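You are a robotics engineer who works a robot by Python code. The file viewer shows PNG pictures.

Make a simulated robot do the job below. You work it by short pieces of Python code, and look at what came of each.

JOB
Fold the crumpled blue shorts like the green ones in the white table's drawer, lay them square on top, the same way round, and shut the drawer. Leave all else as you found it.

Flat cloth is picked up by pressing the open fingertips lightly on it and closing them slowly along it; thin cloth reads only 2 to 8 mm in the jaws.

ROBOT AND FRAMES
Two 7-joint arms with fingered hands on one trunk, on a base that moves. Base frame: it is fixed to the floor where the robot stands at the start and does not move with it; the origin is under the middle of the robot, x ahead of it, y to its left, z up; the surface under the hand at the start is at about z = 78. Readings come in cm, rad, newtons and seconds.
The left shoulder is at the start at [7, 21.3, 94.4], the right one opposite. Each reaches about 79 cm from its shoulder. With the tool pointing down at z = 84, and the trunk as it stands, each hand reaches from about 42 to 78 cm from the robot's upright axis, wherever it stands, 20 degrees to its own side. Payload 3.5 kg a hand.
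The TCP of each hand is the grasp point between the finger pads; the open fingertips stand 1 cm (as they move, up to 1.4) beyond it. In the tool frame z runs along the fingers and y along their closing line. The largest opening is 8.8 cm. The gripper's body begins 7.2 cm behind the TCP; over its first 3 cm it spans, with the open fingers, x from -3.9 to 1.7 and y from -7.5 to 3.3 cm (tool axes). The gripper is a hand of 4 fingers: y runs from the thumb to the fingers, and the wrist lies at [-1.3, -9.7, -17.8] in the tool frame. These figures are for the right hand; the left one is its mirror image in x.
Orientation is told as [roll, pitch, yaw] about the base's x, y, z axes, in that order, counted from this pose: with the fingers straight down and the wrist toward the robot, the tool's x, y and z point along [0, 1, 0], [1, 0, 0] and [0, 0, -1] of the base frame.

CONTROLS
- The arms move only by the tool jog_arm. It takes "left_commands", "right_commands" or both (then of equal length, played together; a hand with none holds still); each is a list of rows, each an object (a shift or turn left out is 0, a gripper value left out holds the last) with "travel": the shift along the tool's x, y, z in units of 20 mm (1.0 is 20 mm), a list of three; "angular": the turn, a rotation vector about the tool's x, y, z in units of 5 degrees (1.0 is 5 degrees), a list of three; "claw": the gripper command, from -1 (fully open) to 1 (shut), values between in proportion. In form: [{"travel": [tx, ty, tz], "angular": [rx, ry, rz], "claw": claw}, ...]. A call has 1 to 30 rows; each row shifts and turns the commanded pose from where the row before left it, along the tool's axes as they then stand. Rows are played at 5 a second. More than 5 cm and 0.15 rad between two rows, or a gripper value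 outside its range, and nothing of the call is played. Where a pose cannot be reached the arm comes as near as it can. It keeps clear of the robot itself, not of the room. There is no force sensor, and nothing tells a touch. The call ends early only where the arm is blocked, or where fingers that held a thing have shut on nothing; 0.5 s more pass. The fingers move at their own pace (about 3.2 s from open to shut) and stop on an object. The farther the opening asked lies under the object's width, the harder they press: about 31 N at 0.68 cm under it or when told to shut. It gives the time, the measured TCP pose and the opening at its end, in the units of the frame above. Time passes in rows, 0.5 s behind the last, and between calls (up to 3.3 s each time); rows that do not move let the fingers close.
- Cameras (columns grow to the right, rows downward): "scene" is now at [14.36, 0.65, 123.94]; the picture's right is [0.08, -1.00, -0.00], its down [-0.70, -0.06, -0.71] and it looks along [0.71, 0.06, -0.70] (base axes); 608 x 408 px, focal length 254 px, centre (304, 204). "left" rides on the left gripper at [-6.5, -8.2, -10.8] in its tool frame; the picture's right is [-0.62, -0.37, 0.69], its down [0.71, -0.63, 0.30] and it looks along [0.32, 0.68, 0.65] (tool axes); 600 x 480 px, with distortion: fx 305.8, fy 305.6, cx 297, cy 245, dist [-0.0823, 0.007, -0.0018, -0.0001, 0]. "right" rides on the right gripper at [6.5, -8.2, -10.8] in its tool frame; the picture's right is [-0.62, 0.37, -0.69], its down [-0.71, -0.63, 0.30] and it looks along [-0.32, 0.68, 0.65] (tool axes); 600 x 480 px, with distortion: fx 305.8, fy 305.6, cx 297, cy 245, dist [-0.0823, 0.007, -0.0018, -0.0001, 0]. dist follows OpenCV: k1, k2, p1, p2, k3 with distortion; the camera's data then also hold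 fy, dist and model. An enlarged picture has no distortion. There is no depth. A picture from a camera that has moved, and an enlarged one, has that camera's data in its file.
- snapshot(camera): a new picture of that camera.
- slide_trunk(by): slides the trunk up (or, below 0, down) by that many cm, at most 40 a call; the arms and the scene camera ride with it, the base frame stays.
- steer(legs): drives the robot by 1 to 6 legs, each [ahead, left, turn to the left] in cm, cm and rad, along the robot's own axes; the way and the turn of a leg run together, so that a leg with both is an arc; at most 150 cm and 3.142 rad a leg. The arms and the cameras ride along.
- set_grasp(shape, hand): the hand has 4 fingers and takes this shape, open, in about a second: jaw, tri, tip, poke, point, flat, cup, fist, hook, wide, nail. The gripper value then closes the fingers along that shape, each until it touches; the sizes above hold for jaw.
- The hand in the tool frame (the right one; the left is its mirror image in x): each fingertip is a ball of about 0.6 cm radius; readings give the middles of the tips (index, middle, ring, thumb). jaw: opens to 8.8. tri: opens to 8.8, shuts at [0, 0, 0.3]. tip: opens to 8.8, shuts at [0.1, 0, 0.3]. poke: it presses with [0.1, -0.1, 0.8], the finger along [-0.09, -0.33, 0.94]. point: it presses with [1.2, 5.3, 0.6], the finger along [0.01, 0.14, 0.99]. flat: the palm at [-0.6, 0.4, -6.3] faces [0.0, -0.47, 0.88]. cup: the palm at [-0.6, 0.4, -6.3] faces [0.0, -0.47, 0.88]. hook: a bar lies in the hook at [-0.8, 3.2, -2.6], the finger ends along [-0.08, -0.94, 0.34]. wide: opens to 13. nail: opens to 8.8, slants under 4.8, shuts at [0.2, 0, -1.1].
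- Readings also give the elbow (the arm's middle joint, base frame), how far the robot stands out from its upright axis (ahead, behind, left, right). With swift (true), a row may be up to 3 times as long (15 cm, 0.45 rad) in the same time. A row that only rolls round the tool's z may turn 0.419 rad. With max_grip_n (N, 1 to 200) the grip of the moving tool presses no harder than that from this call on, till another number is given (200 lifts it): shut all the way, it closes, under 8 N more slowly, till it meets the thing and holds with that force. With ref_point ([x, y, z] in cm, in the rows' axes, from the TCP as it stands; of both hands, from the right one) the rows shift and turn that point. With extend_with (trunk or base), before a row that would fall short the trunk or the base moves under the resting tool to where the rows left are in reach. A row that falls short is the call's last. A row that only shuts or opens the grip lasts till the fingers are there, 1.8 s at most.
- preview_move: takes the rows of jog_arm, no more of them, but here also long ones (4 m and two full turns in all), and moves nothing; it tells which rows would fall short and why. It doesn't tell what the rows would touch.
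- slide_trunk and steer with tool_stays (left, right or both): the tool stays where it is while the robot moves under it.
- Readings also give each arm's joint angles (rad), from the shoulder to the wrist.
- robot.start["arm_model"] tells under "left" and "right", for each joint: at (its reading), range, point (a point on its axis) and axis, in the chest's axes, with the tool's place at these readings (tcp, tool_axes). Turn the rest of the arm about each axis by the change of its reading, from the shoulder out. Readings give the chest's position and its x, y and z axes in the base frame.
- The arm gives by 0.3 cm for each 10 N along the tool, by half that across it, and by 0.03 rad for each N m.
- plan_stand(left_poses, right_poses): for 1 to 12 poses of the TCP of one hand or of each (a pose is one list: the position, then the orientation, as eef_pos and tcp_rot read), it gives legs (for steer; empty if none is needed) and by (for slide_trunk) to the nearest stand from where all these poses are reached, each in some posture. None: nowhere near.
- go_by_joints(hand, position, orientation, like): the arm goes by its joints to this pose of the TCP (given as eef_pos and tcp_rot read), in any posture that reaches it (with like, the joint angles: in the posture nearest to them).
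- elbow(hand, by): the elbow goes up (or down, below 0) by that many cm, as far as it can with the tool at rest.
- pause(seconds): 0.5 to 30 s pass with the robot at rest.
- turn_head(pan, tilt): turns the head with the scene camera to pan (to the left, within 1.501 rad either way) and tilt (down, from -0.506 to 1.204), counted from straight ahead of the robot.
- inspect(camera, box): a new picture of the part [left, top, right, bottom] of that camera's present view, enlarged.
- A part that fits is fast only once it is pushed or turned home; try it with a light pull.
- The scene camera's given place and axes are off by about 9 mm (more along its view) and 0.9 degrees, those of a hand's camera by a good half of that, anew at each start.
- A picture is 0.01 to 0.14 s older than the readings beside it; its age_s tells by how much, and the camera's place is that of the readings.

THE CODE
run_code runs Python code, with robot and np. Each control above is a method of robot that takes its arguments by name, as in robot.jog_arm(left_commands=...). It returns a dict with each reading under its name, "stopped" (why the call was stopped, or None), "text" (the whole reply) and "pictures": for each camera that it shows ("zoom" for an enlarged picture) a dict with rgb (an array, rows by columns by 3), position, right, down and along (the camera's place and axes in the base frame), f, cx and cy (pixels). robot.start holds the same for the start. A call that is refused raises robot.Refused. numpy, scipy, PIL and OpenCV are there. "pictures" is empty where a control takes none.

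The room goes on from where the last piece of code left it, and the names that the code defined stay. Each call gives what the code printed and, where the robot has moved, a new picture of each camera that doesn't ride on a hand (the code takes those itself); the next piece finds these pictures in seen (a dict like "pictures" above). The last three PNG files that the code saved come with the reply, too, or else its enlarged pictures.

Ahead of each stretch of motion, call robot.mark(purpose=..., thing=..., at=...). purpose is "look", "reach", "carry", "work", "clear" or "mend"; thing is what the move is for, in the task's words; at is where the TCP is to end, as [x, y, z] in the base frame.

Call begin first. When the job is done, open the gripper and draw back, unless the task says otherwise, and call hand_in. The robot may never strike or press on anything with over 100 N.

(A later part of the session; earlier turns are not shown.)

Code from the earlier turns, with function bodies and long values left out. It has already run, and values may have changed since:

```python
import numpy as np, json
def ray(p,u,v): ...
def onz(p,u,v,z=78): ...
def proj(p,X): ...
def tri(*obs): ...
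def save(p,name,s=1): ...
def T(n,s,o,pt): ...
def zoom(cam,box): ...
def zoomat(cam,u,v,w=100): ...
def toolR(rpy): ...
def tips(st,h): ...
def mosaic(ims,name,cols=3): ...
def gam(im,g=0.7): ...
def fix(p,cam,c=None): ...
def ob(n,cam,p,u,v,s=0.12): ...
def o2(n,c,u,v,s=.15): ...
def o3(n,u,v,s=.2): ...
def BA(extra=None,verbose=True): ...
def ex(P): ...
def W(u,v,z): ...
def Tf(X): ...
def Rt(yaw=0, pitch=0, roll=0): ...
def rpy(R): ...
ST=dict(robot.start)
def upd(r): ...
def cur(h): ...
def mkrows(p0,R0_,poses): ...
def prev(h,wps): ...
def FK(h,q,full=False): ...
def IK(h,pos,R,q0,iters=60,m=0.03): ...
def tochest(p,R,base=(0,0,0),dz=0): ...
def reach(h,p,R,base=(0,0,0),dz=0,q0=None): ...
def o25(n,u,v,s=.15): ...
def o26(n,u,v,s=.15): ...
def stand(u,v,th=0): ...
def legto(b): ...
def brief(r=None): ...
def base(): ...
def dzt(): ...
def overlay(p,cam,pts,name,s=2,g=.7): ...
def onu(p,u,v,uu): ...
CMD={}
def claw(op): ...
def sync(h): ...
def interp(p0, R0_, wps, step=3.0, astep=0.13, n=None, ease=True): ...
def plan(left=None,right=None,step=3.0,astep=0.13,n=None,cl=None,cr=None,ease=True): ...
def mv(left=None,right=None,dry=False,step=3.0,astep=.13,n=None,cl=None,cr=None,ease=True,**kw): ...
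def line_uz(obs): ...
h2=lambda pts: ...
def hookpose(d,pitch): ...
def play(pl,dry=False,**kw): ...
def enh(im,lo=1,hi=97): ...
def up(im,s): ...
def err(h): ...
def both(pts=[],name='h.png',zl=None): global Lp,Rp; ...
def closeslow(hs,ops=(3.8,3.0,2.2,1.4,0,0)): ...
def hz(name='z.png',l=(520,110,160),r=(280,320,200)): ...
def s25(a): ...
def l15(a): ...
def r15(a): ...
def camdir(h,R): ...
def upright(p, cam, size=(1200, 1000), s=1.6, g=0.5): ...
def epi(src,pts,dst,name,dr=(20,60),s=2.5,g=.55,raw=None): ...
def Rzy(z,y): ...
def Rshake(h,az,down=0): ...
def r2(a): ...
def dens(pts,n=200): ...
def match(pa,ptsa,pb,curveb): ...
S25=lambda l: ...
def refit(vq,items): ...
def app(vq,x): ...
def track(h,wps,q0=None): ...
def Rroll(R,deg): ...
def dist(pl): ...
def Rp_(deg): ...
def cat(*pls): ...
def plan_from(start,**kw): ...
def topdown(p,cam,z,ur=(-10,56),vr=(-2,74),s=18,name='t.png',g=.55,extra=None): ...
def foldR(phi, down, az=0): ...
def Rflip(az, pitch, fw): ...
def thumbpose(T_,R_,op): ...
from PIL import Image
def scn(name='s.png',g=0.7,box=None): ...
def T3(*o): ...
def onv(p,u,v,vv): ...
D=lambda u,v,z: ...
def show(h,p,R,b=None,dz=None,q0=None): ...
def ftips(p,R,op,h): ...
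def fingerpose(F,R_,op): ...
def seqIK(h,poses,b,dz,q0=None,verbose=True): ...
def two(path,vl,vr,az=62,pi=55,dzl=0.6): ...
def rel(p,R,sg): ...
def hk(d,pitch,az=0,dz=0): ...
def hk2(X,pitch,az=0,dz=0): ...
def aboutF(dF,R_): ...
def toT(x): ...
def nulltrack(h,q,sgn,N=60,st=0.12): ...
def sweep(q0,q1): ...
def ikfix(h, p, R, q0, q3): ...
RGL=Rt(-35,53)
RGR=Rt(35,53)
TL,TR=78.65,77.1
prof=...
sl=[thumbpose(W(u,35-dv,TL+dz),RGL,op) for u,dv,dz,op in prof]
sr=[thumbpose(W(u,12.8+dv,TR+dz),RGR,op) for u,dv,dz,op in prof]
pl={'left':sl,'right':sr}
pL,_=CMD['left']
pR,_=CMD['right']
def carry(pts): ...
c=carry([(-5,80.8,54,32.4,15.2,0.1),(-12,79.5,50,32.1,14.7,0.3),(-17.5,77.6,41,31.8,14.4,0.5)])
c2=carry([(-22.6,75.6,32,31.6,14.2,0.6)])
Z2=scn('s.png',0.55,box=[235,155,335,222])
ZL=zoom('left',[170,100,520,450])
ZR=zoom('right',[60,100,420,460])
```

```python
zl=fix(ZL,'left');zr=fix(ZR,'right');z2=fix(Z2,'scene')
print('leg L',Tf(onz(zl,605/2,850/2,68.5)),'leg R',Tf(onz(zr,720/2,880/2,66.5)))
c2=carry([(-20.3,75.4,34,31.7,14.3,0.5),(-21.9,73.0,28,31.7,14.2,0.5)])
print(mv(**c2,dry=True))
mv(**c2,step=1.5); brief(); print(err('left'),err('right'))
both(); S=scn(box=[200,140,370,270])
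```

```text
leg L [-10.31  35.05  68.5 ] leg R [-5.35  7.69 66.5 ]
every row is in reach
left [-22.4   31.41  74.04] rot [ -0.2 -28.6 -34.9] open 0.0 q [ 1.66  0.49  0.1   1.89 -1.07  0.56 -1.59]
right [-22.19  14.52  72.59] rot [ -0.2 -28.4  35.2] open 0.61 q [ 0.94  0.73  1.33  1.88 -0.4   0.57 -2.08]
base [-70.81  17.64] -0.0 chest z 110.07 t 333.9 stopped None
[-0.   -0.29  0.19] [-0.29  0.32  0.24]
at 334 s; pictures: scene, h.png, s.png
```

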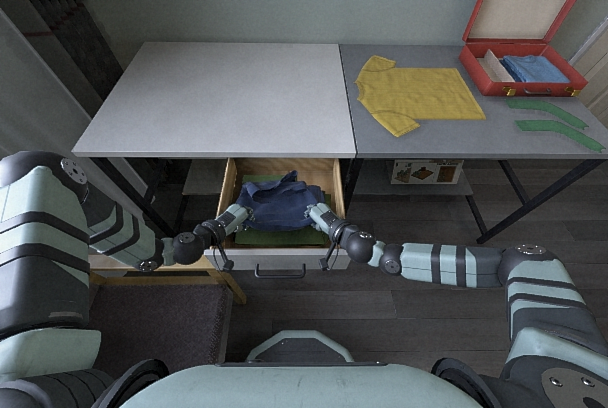

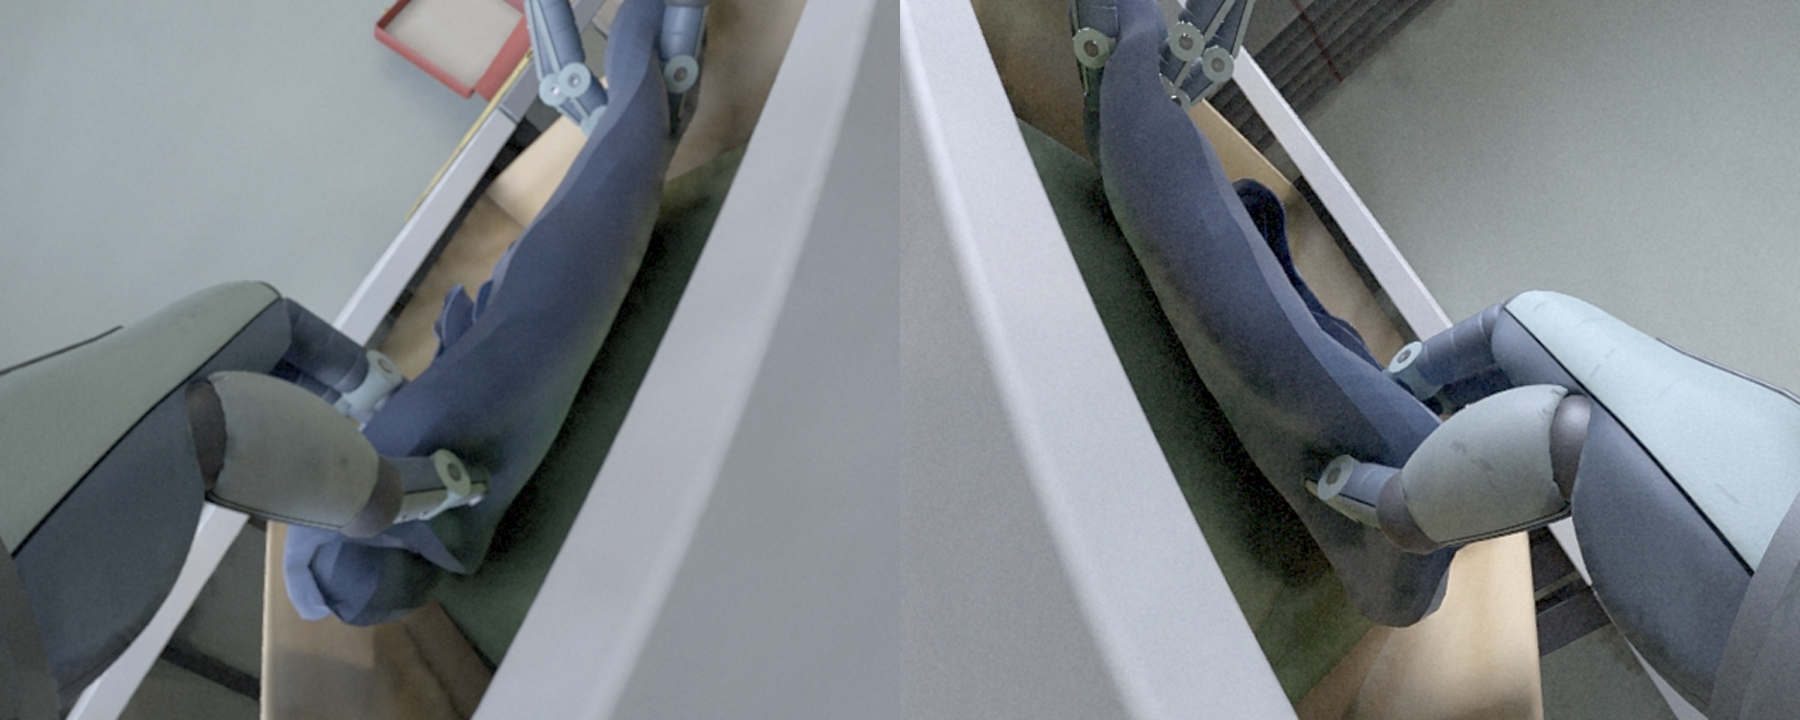

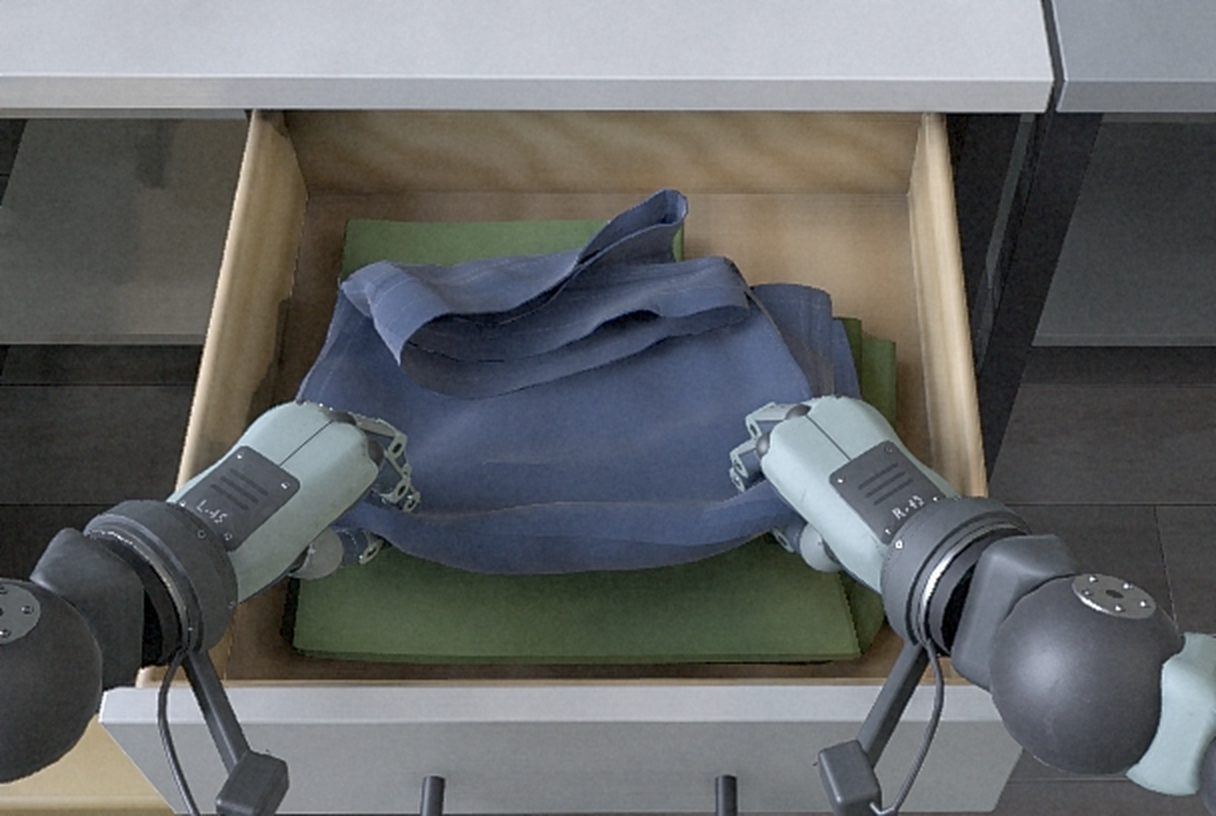

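```python
pL,RL_=CMD['left'];pR,RR_=CMD['right']
robot.mark(purpose='clear',thing='folded blue shorts',at=list(map(float,W(-25.5,33,80))))
def rel2(p,R,sg):
    z=R[:,2]
    return [(p+D(0,-0.2*sg,0.15),R,claw(1.8)),(p+D(0,-0.1*sg,0.2),R,claw(3.2)),(p+D(0,0,0.3),R,claw(4.6)),(p-0.8*z+D(0,0,0.3),R,claw(5.4)),(p-2.2*z+D(-0.2,0,0.2),R,claw(5.6)),(p-3.8*z+D(-0.6,0,0),R,claw(5.6)),(p-5.4*z+D(-1.2,0,0),R,claw(5.6)),(p-6.8*z+D(-1.8,0,0),R,claw(5.6))]
pl={'left':rel2(pL,RL_,1),'right':rel2(pR,RR_,-1)}
print(play(pl,dry=True))
play(pl); brief()
both(); S=scn(box=[200,140,370,270])
```

```text
every row is in reach
left [-26.79  33.62  79.86] rot [  0.  -27.9 -34.9] open 5.38 q [ 1.88  0.6  -0.06  2.21 -1.15  0.52 -1.78]
right [-26.46  12.53  78.51] rot [ -0.1 -28.2  35.1] open 5.71 q [ 0.98  0.9   1.34  2.19 -0.39  0.71 -2.13]
base [-70.81  17.64] -0.0 chest z 110.03 t 337.3 stopped None
at 337 s; pictures: scene, h.png, s.png
```

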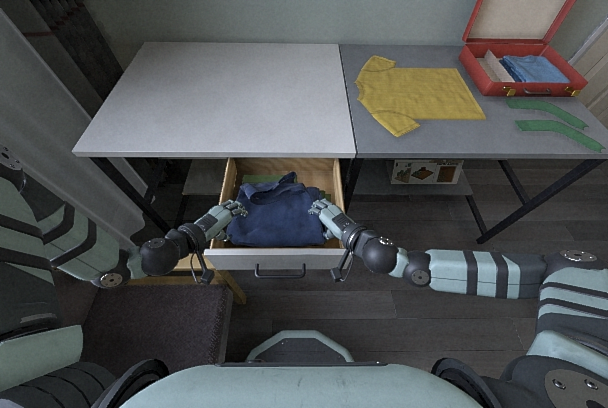

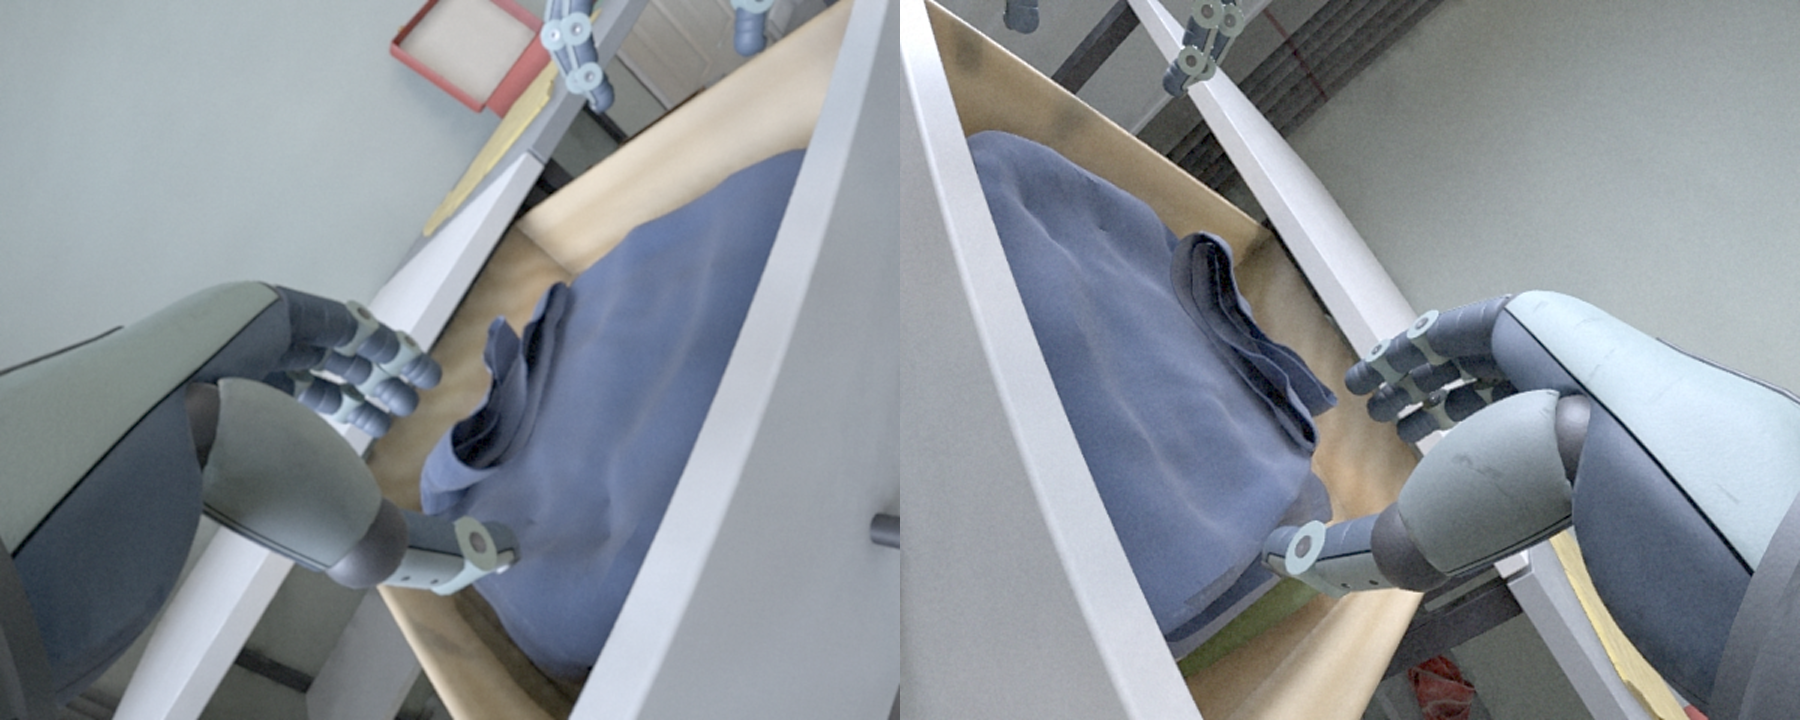

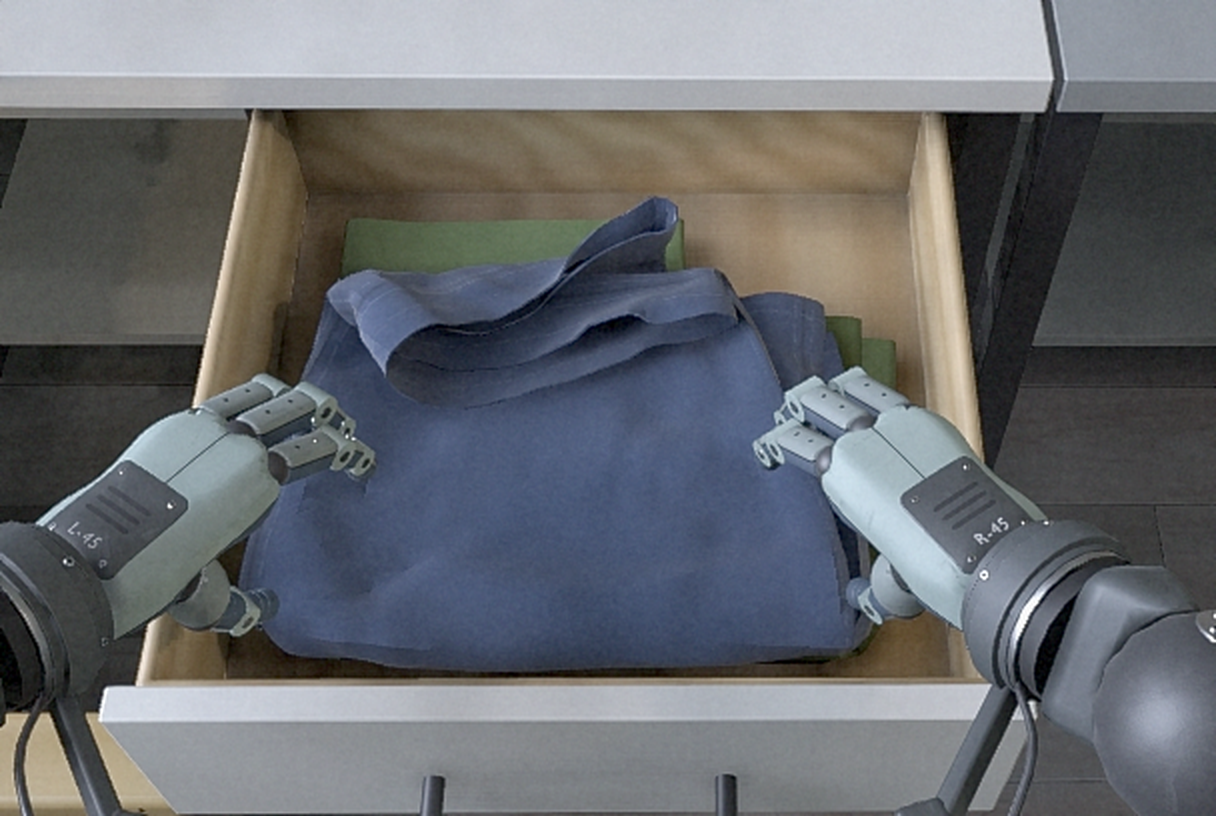

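```python
Z2=scn('s.png',0.55,box=[235,160,335,227])
ZL=zoom('left',[240,170,450,370]); Image.fromarray(gam(ZL['rgb'],.6)).resize((1200,958)).save('a.png')
ZR=zoom('right',[130,130,340,330]); Image.fromarray(gam(ZR['rgb'],0.5)).resize((1200,958),Image.LANCZOS).save('b.png')
```

```text
at 337 s; pictures: s.png, a.png, b.png
```

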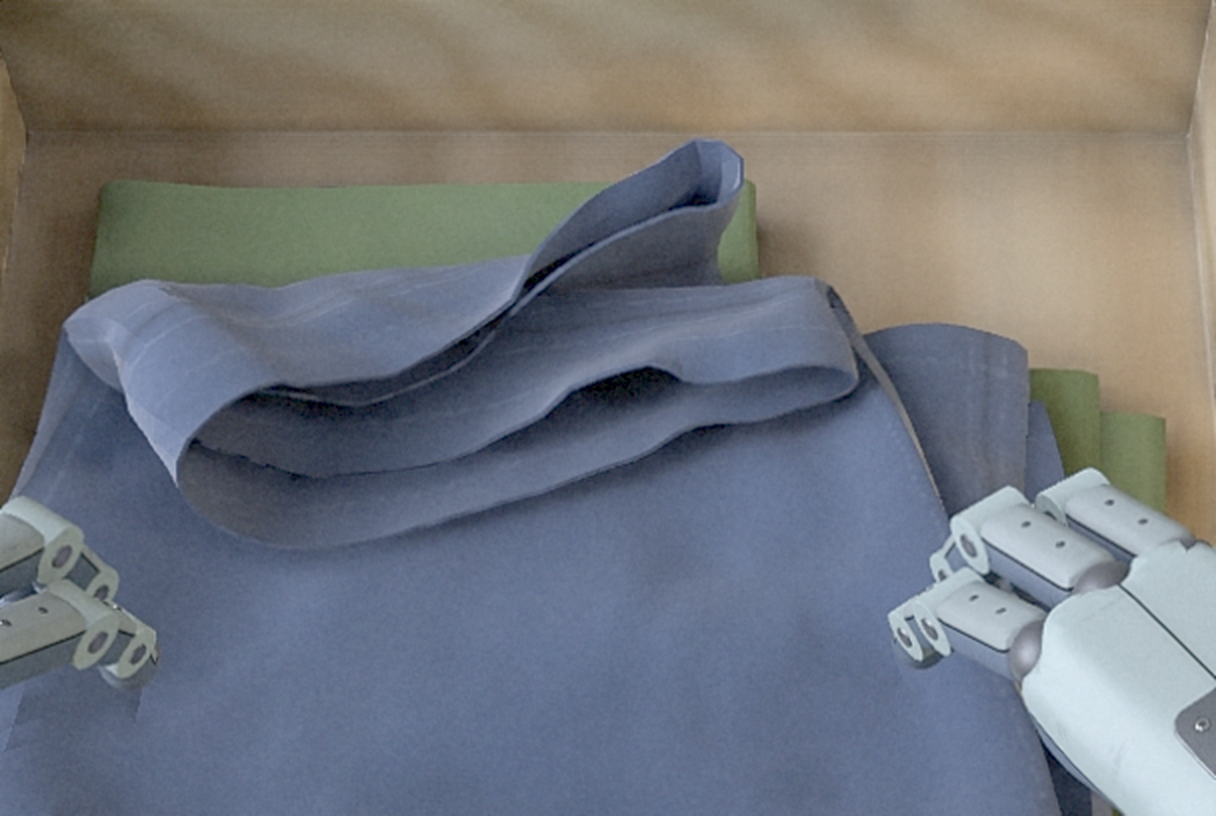

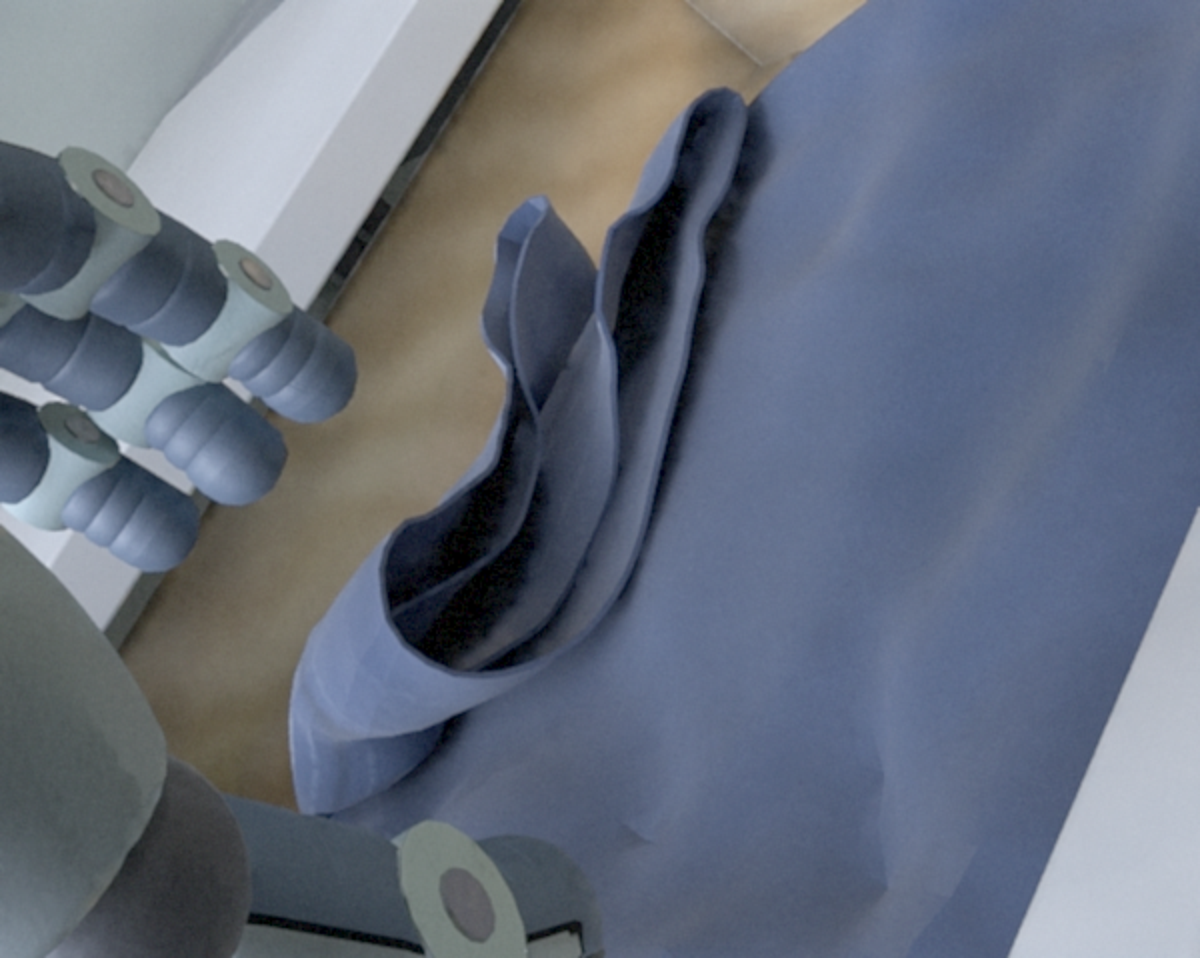

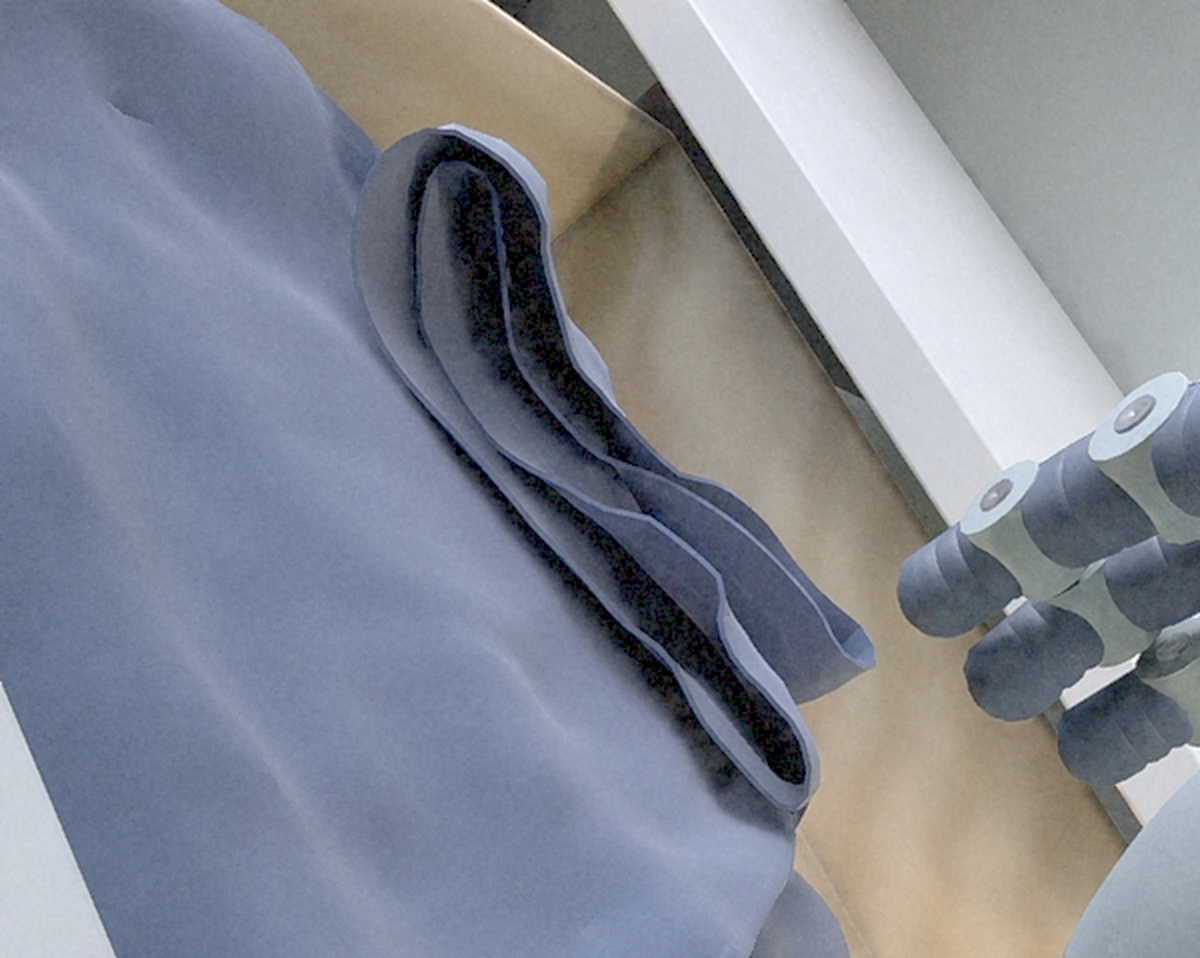

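```python
z2=fix(Z2,'scene');zl=fix(ZL,'left');zr=fix(ZR,'right')
print('loop left',T3((z2,178,480),(zr,445,128)),T3((z2,178,480),(zl,462,675)))
print('loop top',T3((z2,265,390),(zr,548,235)),T3((z2,265,390),(zl,395,530)))
print('loop low',T3((z2,300,548),(zr,372,320)),T3((z2,300,548),(zl,600,620)))
print('low kink',T3((z2,700,428),(zr,675,668)),T3((z2,700,428),(zl,702,240)))
print('up kink',T3((z2,655,368),(zr,720,578)),T3((z2,655,368),(zl,610,232)))
print('C2',T3((z2,856,380),(zr,800,805)),T3((z2,856,380),(zl,735,93)))
print('C1',T3((z2,742,170),(zr,873,662)),T3((z2,742,170),(zl,540,197)))
print('left back',T3((z2,68,322),(zl,305,808)))
print('surf',T3((z2,135,718),(zr,110,103)),T3((z2,135,718),(zl,650,842)))
print('R edge',T3((z2,870,365),(zr,795,828)))
```

```text
loop left (array([-15. ,  32.7,  73.3]), array([0.35, 0.35])) (array([-15.5,  32.7,  73.4]), array([0.15, 0.15]))
loop top (array([-12.1,  30.8,  73. ]), array([0.36, 0.36])) (array([-14. ,  30.7,  75.4]), array([0.12, 0.12]))
loop low (array([-14.5,  30.4,  69.2]), array([0.2, 0.2])) (array([-16.1,  30.2,  71.6]), array([0.15, 0.15]))
low kink (array([-11.4,  20. ,  70.2]), array([0.15, 0.15])) (array([-12.3,  20.3,  71.8]), array([0.38, 0.38]))
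up kink (array([-10.9,  21.2,  72.1]), array([0.07, 0.07])) (array([-11.8,  21.4,  73.7]), array([0.37, 0.37]))
C2 (array([-10.3,  15.9,  70.7]), array([0.14, 0.14])) (array([-11.4,  16.3,  72.6]), array([0.32, 0.32]))
C1 (array([-4.2, 18.9, 72. ]), array([0.13, 0.13])) (array([-5.5, 19.2, 73.6]), array([0.19, 0.19]))
left back (array([-9.8, 36.5, 72.4]), array([0.03, 0.03]))
surf (array([-19.9,  34.1,  69.5]), array([0.01, 0.01])) (array([-21.2,  33.6,  71.9]), array([0.09, 0.09]))
R edge (array([-9.2, 15.6, 69.8]), array([0.05, 0.05]))
at 337 s; pictures: none, as the robot has not moved
```

```python
robot.mark(purpose='mend',thing='blue shorts: stroke the curled waistband flat',at=list(map(float,W(-9,23,68))))
Lw=[(W(-27,42,88),Rt(-42,24))]
Rw=[(W(-27,18,82),Rt(20,2))]
print(mv(left=Lw,right=Rw,dry=True))
mv(left=Lw,right=Rw,step=2.5)
r=upd(robot.set_grasp(shape='flat',hand='right')); sync('right'); brief()
print(ST['right_fingertips'],Tf(tips(ST,'right')))
S=scn(box=[200,140,400,280])
```

```text
every row is in reach
left [-27.03  42.13  87.98] rot [  0.1 -23.8 -42. ] open 5.38 q [ 2.4   0.57 -0.51  2.21 -1.05  0.07 -1.5 ]
right [-27.11  18.2   82.07] rot [ 0.  -2.  19.9] open 8.06 q [ 1.49  0.31  1.52  2.05  1.38  0.77 -0.25]
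base [-70.81  17.64] -0.0 chest z 110.09 t 339.9 stopped None
[[0.99, 7.63, -1.46], [-0.84, 8.38, -1.07], [-2.73, 7.85, -1.58], [3.94, 4.48, -3.86]] [[-20.33  21.71  83.8 ]
 [-18.99  20.25  83.43]
 [-18.86  18.29  83.92]
 [-24.37  23.39  86.08]]
at 340 s; pictures: scene, s.png
```

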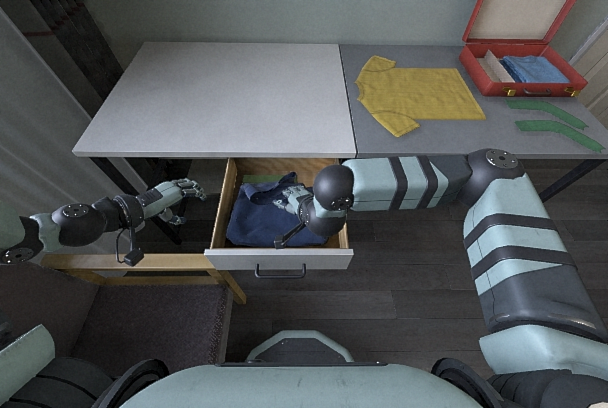

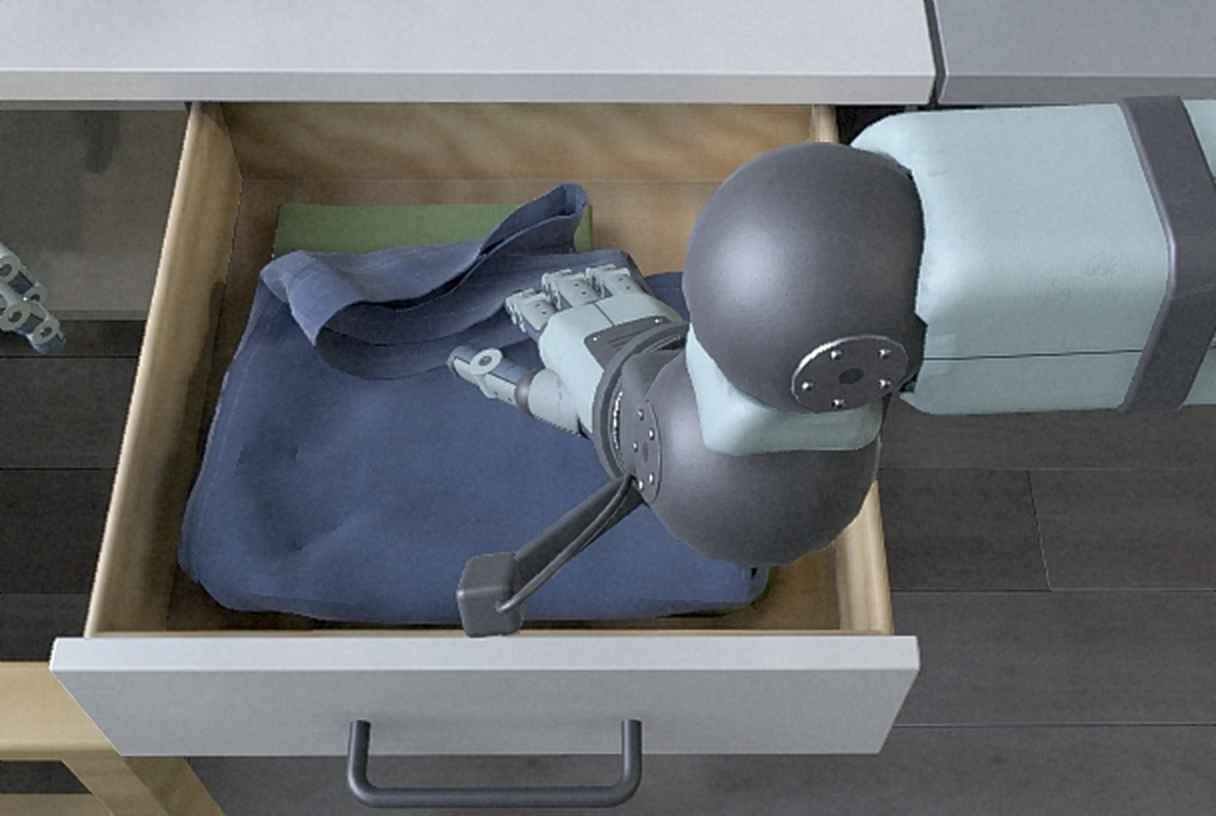

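```python
FT=np.array([-0.84,8.38,-1.07])
def ft(u,v,z,az=17,p=5): R=Rt(az,p); return (W(u,v,z)-R@FT,R)
way=[ft(-17.5,22.3,76),ft(-16.3,23.2,70.2)]
stroke=[ft(-14.5,23.8,69.4),ft(-12,24.5,69.6),ft(-9,25.3,70.8),ft(-6,26,71.3),ft(-3,26.5,70.3),ft(-0.5,26.8,69.3)]
print(mv(right=way+stroke,dry=True))
mv(right=way,step=2.5); brief(); print(Tf(tips(ST,'right')))
ZR=zoom('right',[120,90,440,350]); Image.fromarray(gam(ZR['rgb'],0.5)).resize((1200,958),Image.LANCZOS).save('b.png')
Lp=robot.snapshot(camera='left')['pictures']['left']; Image.fromarray(gam(Lp['rgb'],0.7)).resize((1200,960),Image.LANCZOS).save('a.png')
S=scn(box=[220,150,360,245])
```

```text
every row is in reach
left [-27.03  42.13  87.98] rot [  0.1 -23.8 -42. ] open 5.38 q [ 2.4   0.56 -0.51  2.21 -1.05  0.07 -1.5 ]
right [-24.33  21.43  68.46] rot [-0.2 -5.  17.1] open 0.0 q [ 1.37  0.15  1.09  1.67  0.68  0.91 -0.6 ]
base [-70.81  17.64] -0.0 chest z 109.98 t 342.4 stopped None
[[-17.07  24.71  71.26]
 [-15.87  23.08  70.49]
 [-15.9   21.11  71.17]
 [-21.22  26.1   72.77]]
at 342 s; pictures: scene, b.png, a.png, s.png
```

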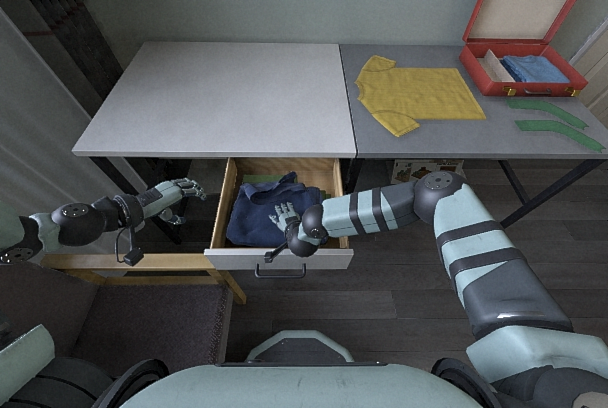

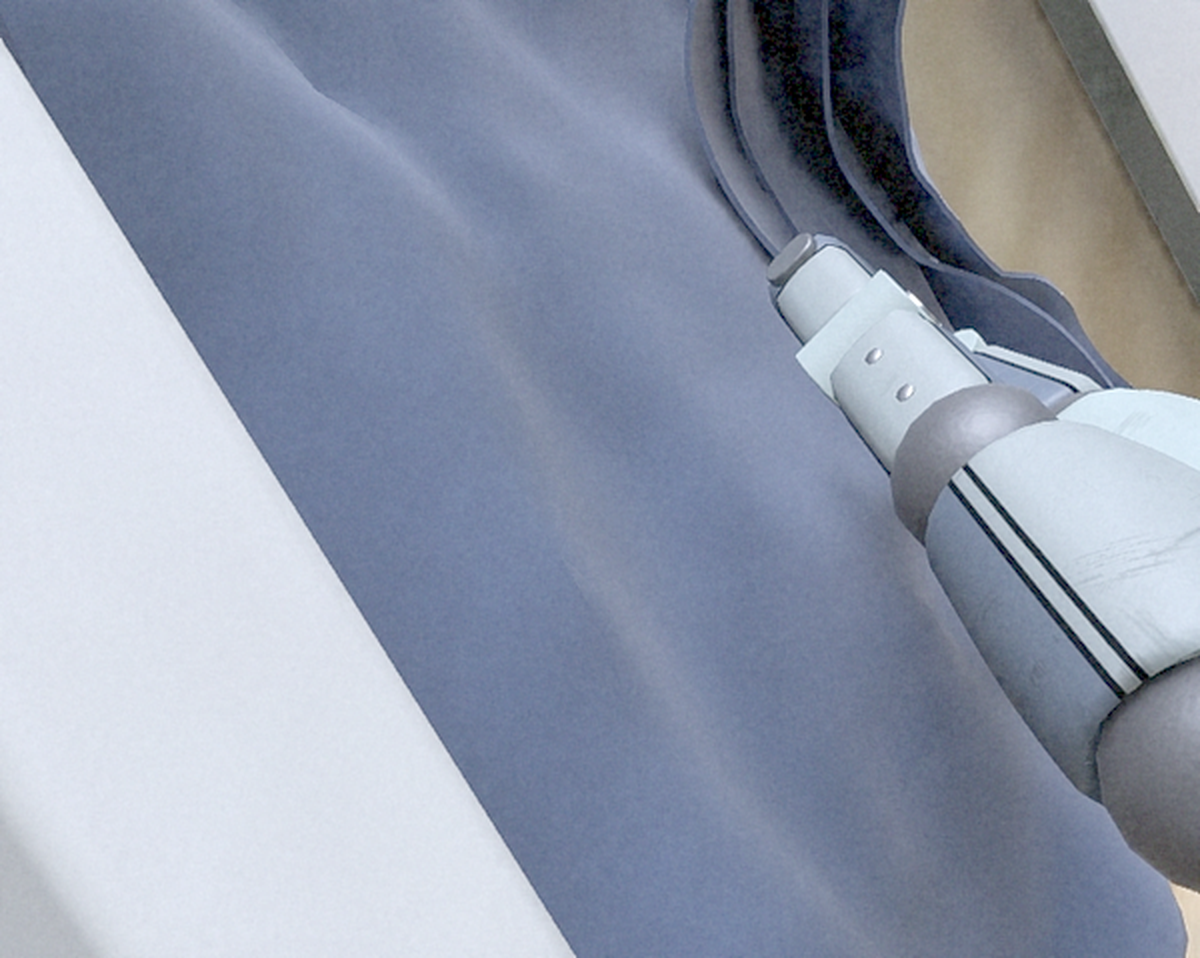

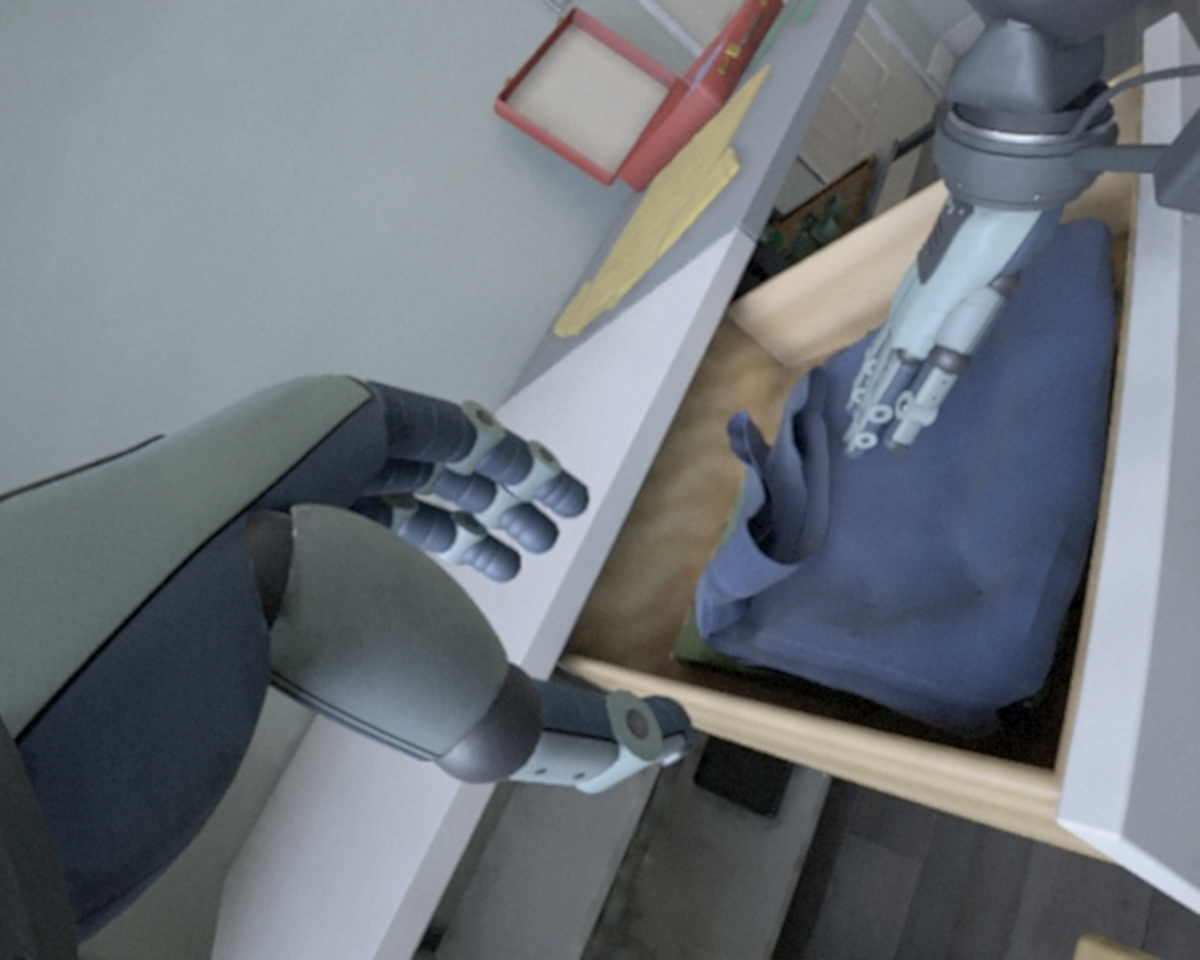

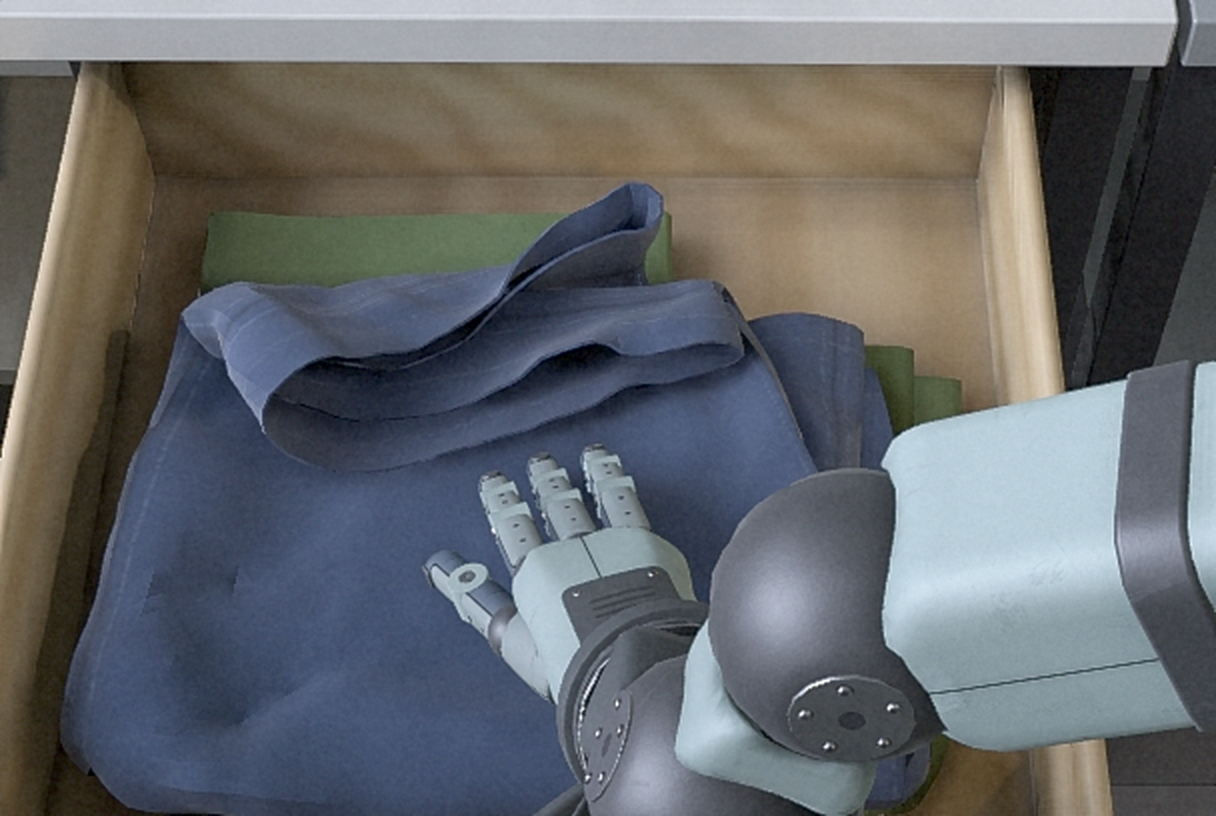

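```python
ZL=zoom('left',[370,175,490,271]); Image.fromarray(gam(ZL['rgb'],.6)).resize((1200,958),Image.LANCZOS).save('a.png')
Z2=scn('s.png',0.55,box=[255,180,315,220])
```

```text
at 342 s; pictures: a.png, s.png
```

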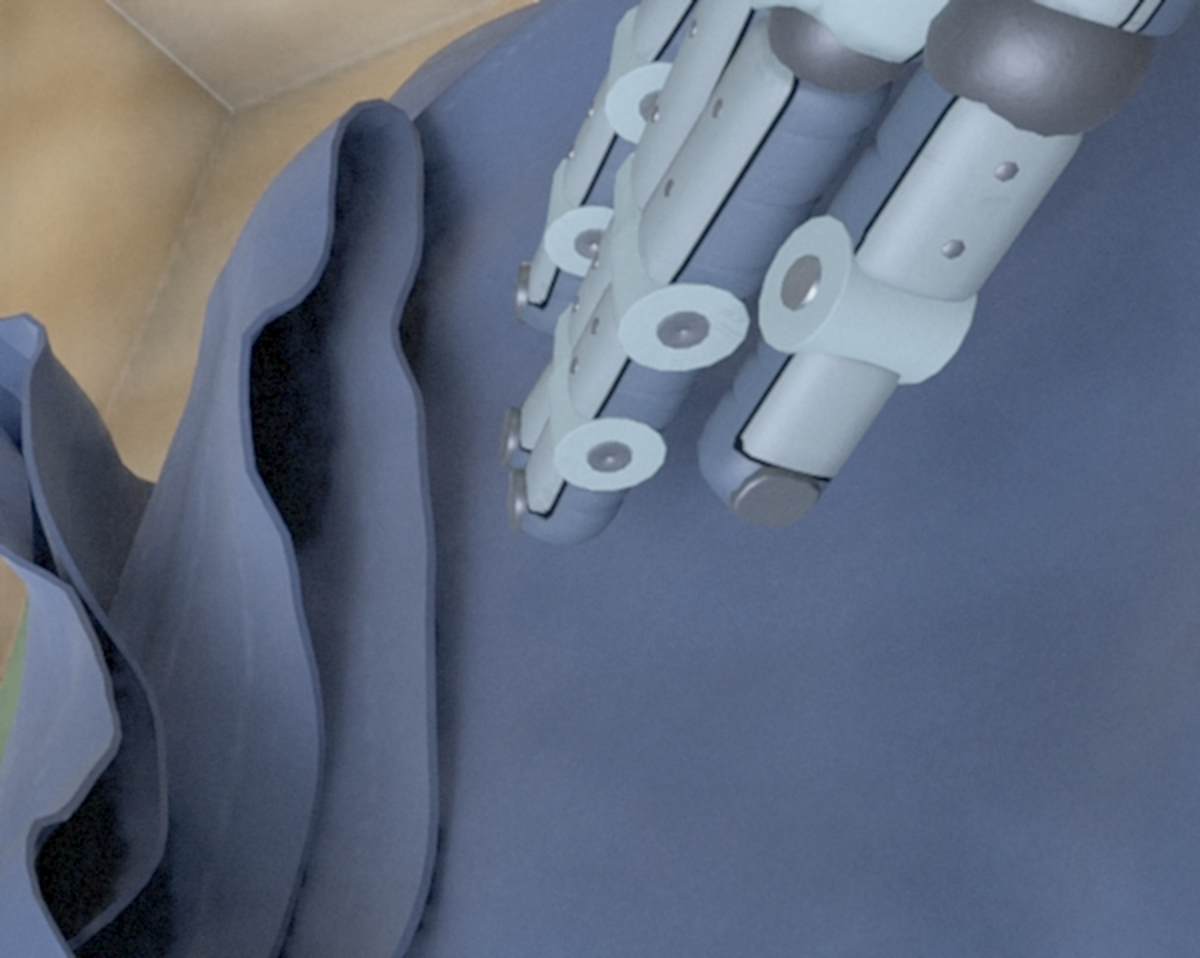

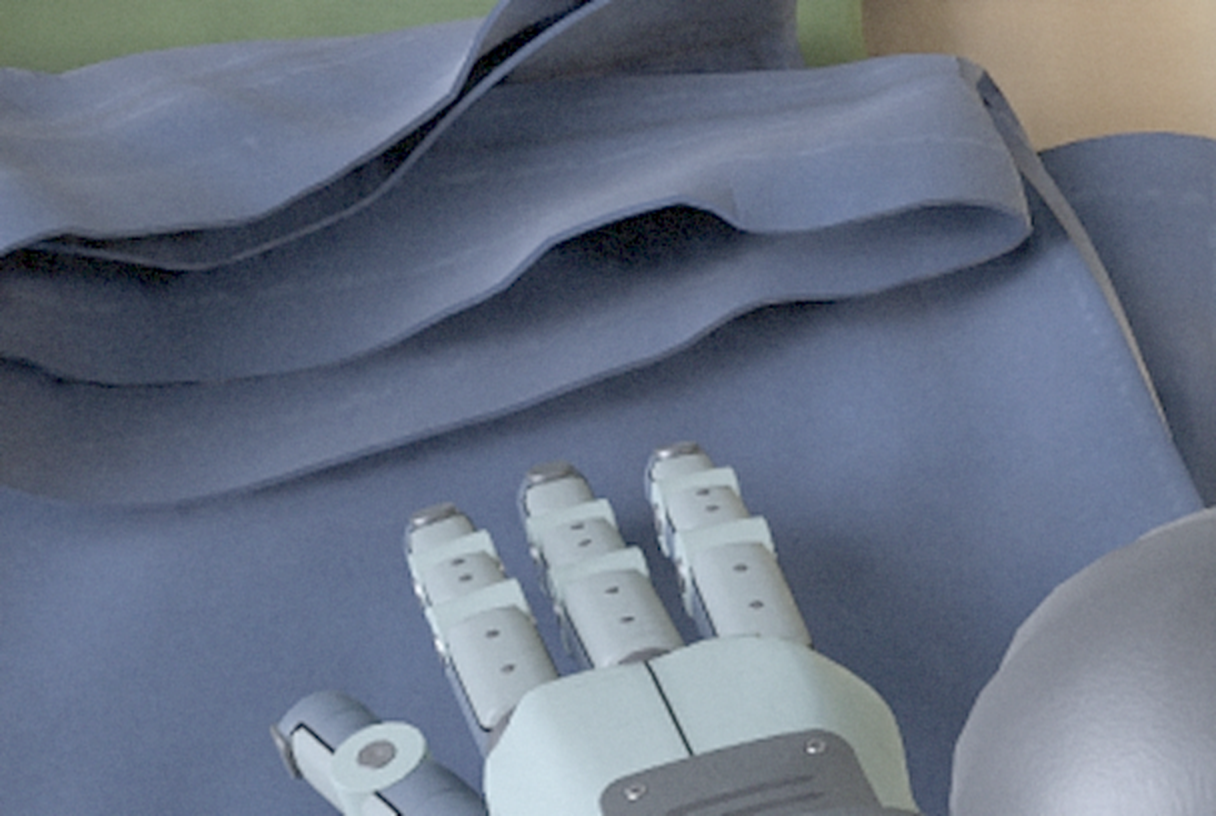

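```python
z2=fix(Z2,'scene');zl=fix(ZL,'left')
print('nails',T3((z2,433,514),(zl,517,498)),T3((z2,549,472),(zl,510,436)),T3((z2,676,450),(zl,522,290)))
print('kink',T3((z2,762,304),(zl,395,322)),'kink2',T3((z2,690,345),(zl,418,385)),'C2',T3((z2,1028,222),(zl,390,102)))
# edge points by epipolar match
edgeL=np.array([(418,385),(428,470),(433,560),(432,660),(436,760),(435,850),(420,920)],float)
dense=np.vstack([np.linspace(edgeL[i],edgeL[i+1],30) for i in range(len(edgeL)-1)])
for px in[(600,378),(500,415),(400,445),(300,475)]:
    best=min((tri((z2,px[0]/2,px[1]/2),(zl,a/2,b/2)) for a,b in dense),key=lambda t:abs(t[1][0]-0.2))
    print(px,Tf(best[0]).round(1),np.round(best[1],2))
```

```text
nails (array([-16.8,  25. ,  72.9]), array([0.31, 0.31])) (array([-15.7,  23.4,  72.3]), array([0.32, 0.32])) (array([-15.6,  21.4,  72.9]), array([0.32, 0.32]))
kink (array([-12.3,  20.2,  71.9]), array([0.33, 0.33])) kink2 (array([-12.9,  21.3,  71.7]), array([0.32, 0.32])) C2 (array([-11.1,  16.1,  72.4]), array([0.35, 0.35]))
(600, 378) [-14.4  22.6  72.9] [0.3 0.3]
(500, 415) [-15.9  23.9  74.2] [0.28 0.28]
(400, 445) [-17.3  25.2  75.4] [0.21 0.21]
(300, 475) [-16.9  26.8  73.9] [0.2 0.2]
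at 342 s; pictures: none, as the robot has not moved
```

```python
mv(right=[ft(-15.7,23.2,69.0),ft(-13.5,23.8,68.7),ft(-11.5,24.4,69.2)],step=1.2); brief(); print(Tf(tips(ST,'right')),err('right'))
ZL=zoom('left',[335,165,495,330]); Image.fromarray(gam(ZL['rgb'],.6)).resize((1200,958),Image.LANCZOS).save('a.png')
Z2=scn('s.png',0.55,box=[225,160,345,240])
```

```text
left [-27.03  42.14  87.97] rot [  0.1 -23.8 -42. ] open 5.38 q [ 2.4   0.56 -0.51  2.21 -1.05  0.07 -1.5 ]
right [-19.57  22.71  67.46] rot [-0.1 -5.  17.2] open 0.0 q [ 1.36  0.09  1.08  1.43  0.57  0.76 -0.73]
base [-70.81  17.64] -0.0 chest z 110.07 t 344.0 stopped None
[[-12.32  25.99  70.26]
 [-11.08  24.28  69.61]
 [-11.15  22.4   70.17]
 [-16.36  27.27  71.77]] [ 0.07 -0.08  0.06]
at 344 s; pictures: scene, a.png, s.png
```

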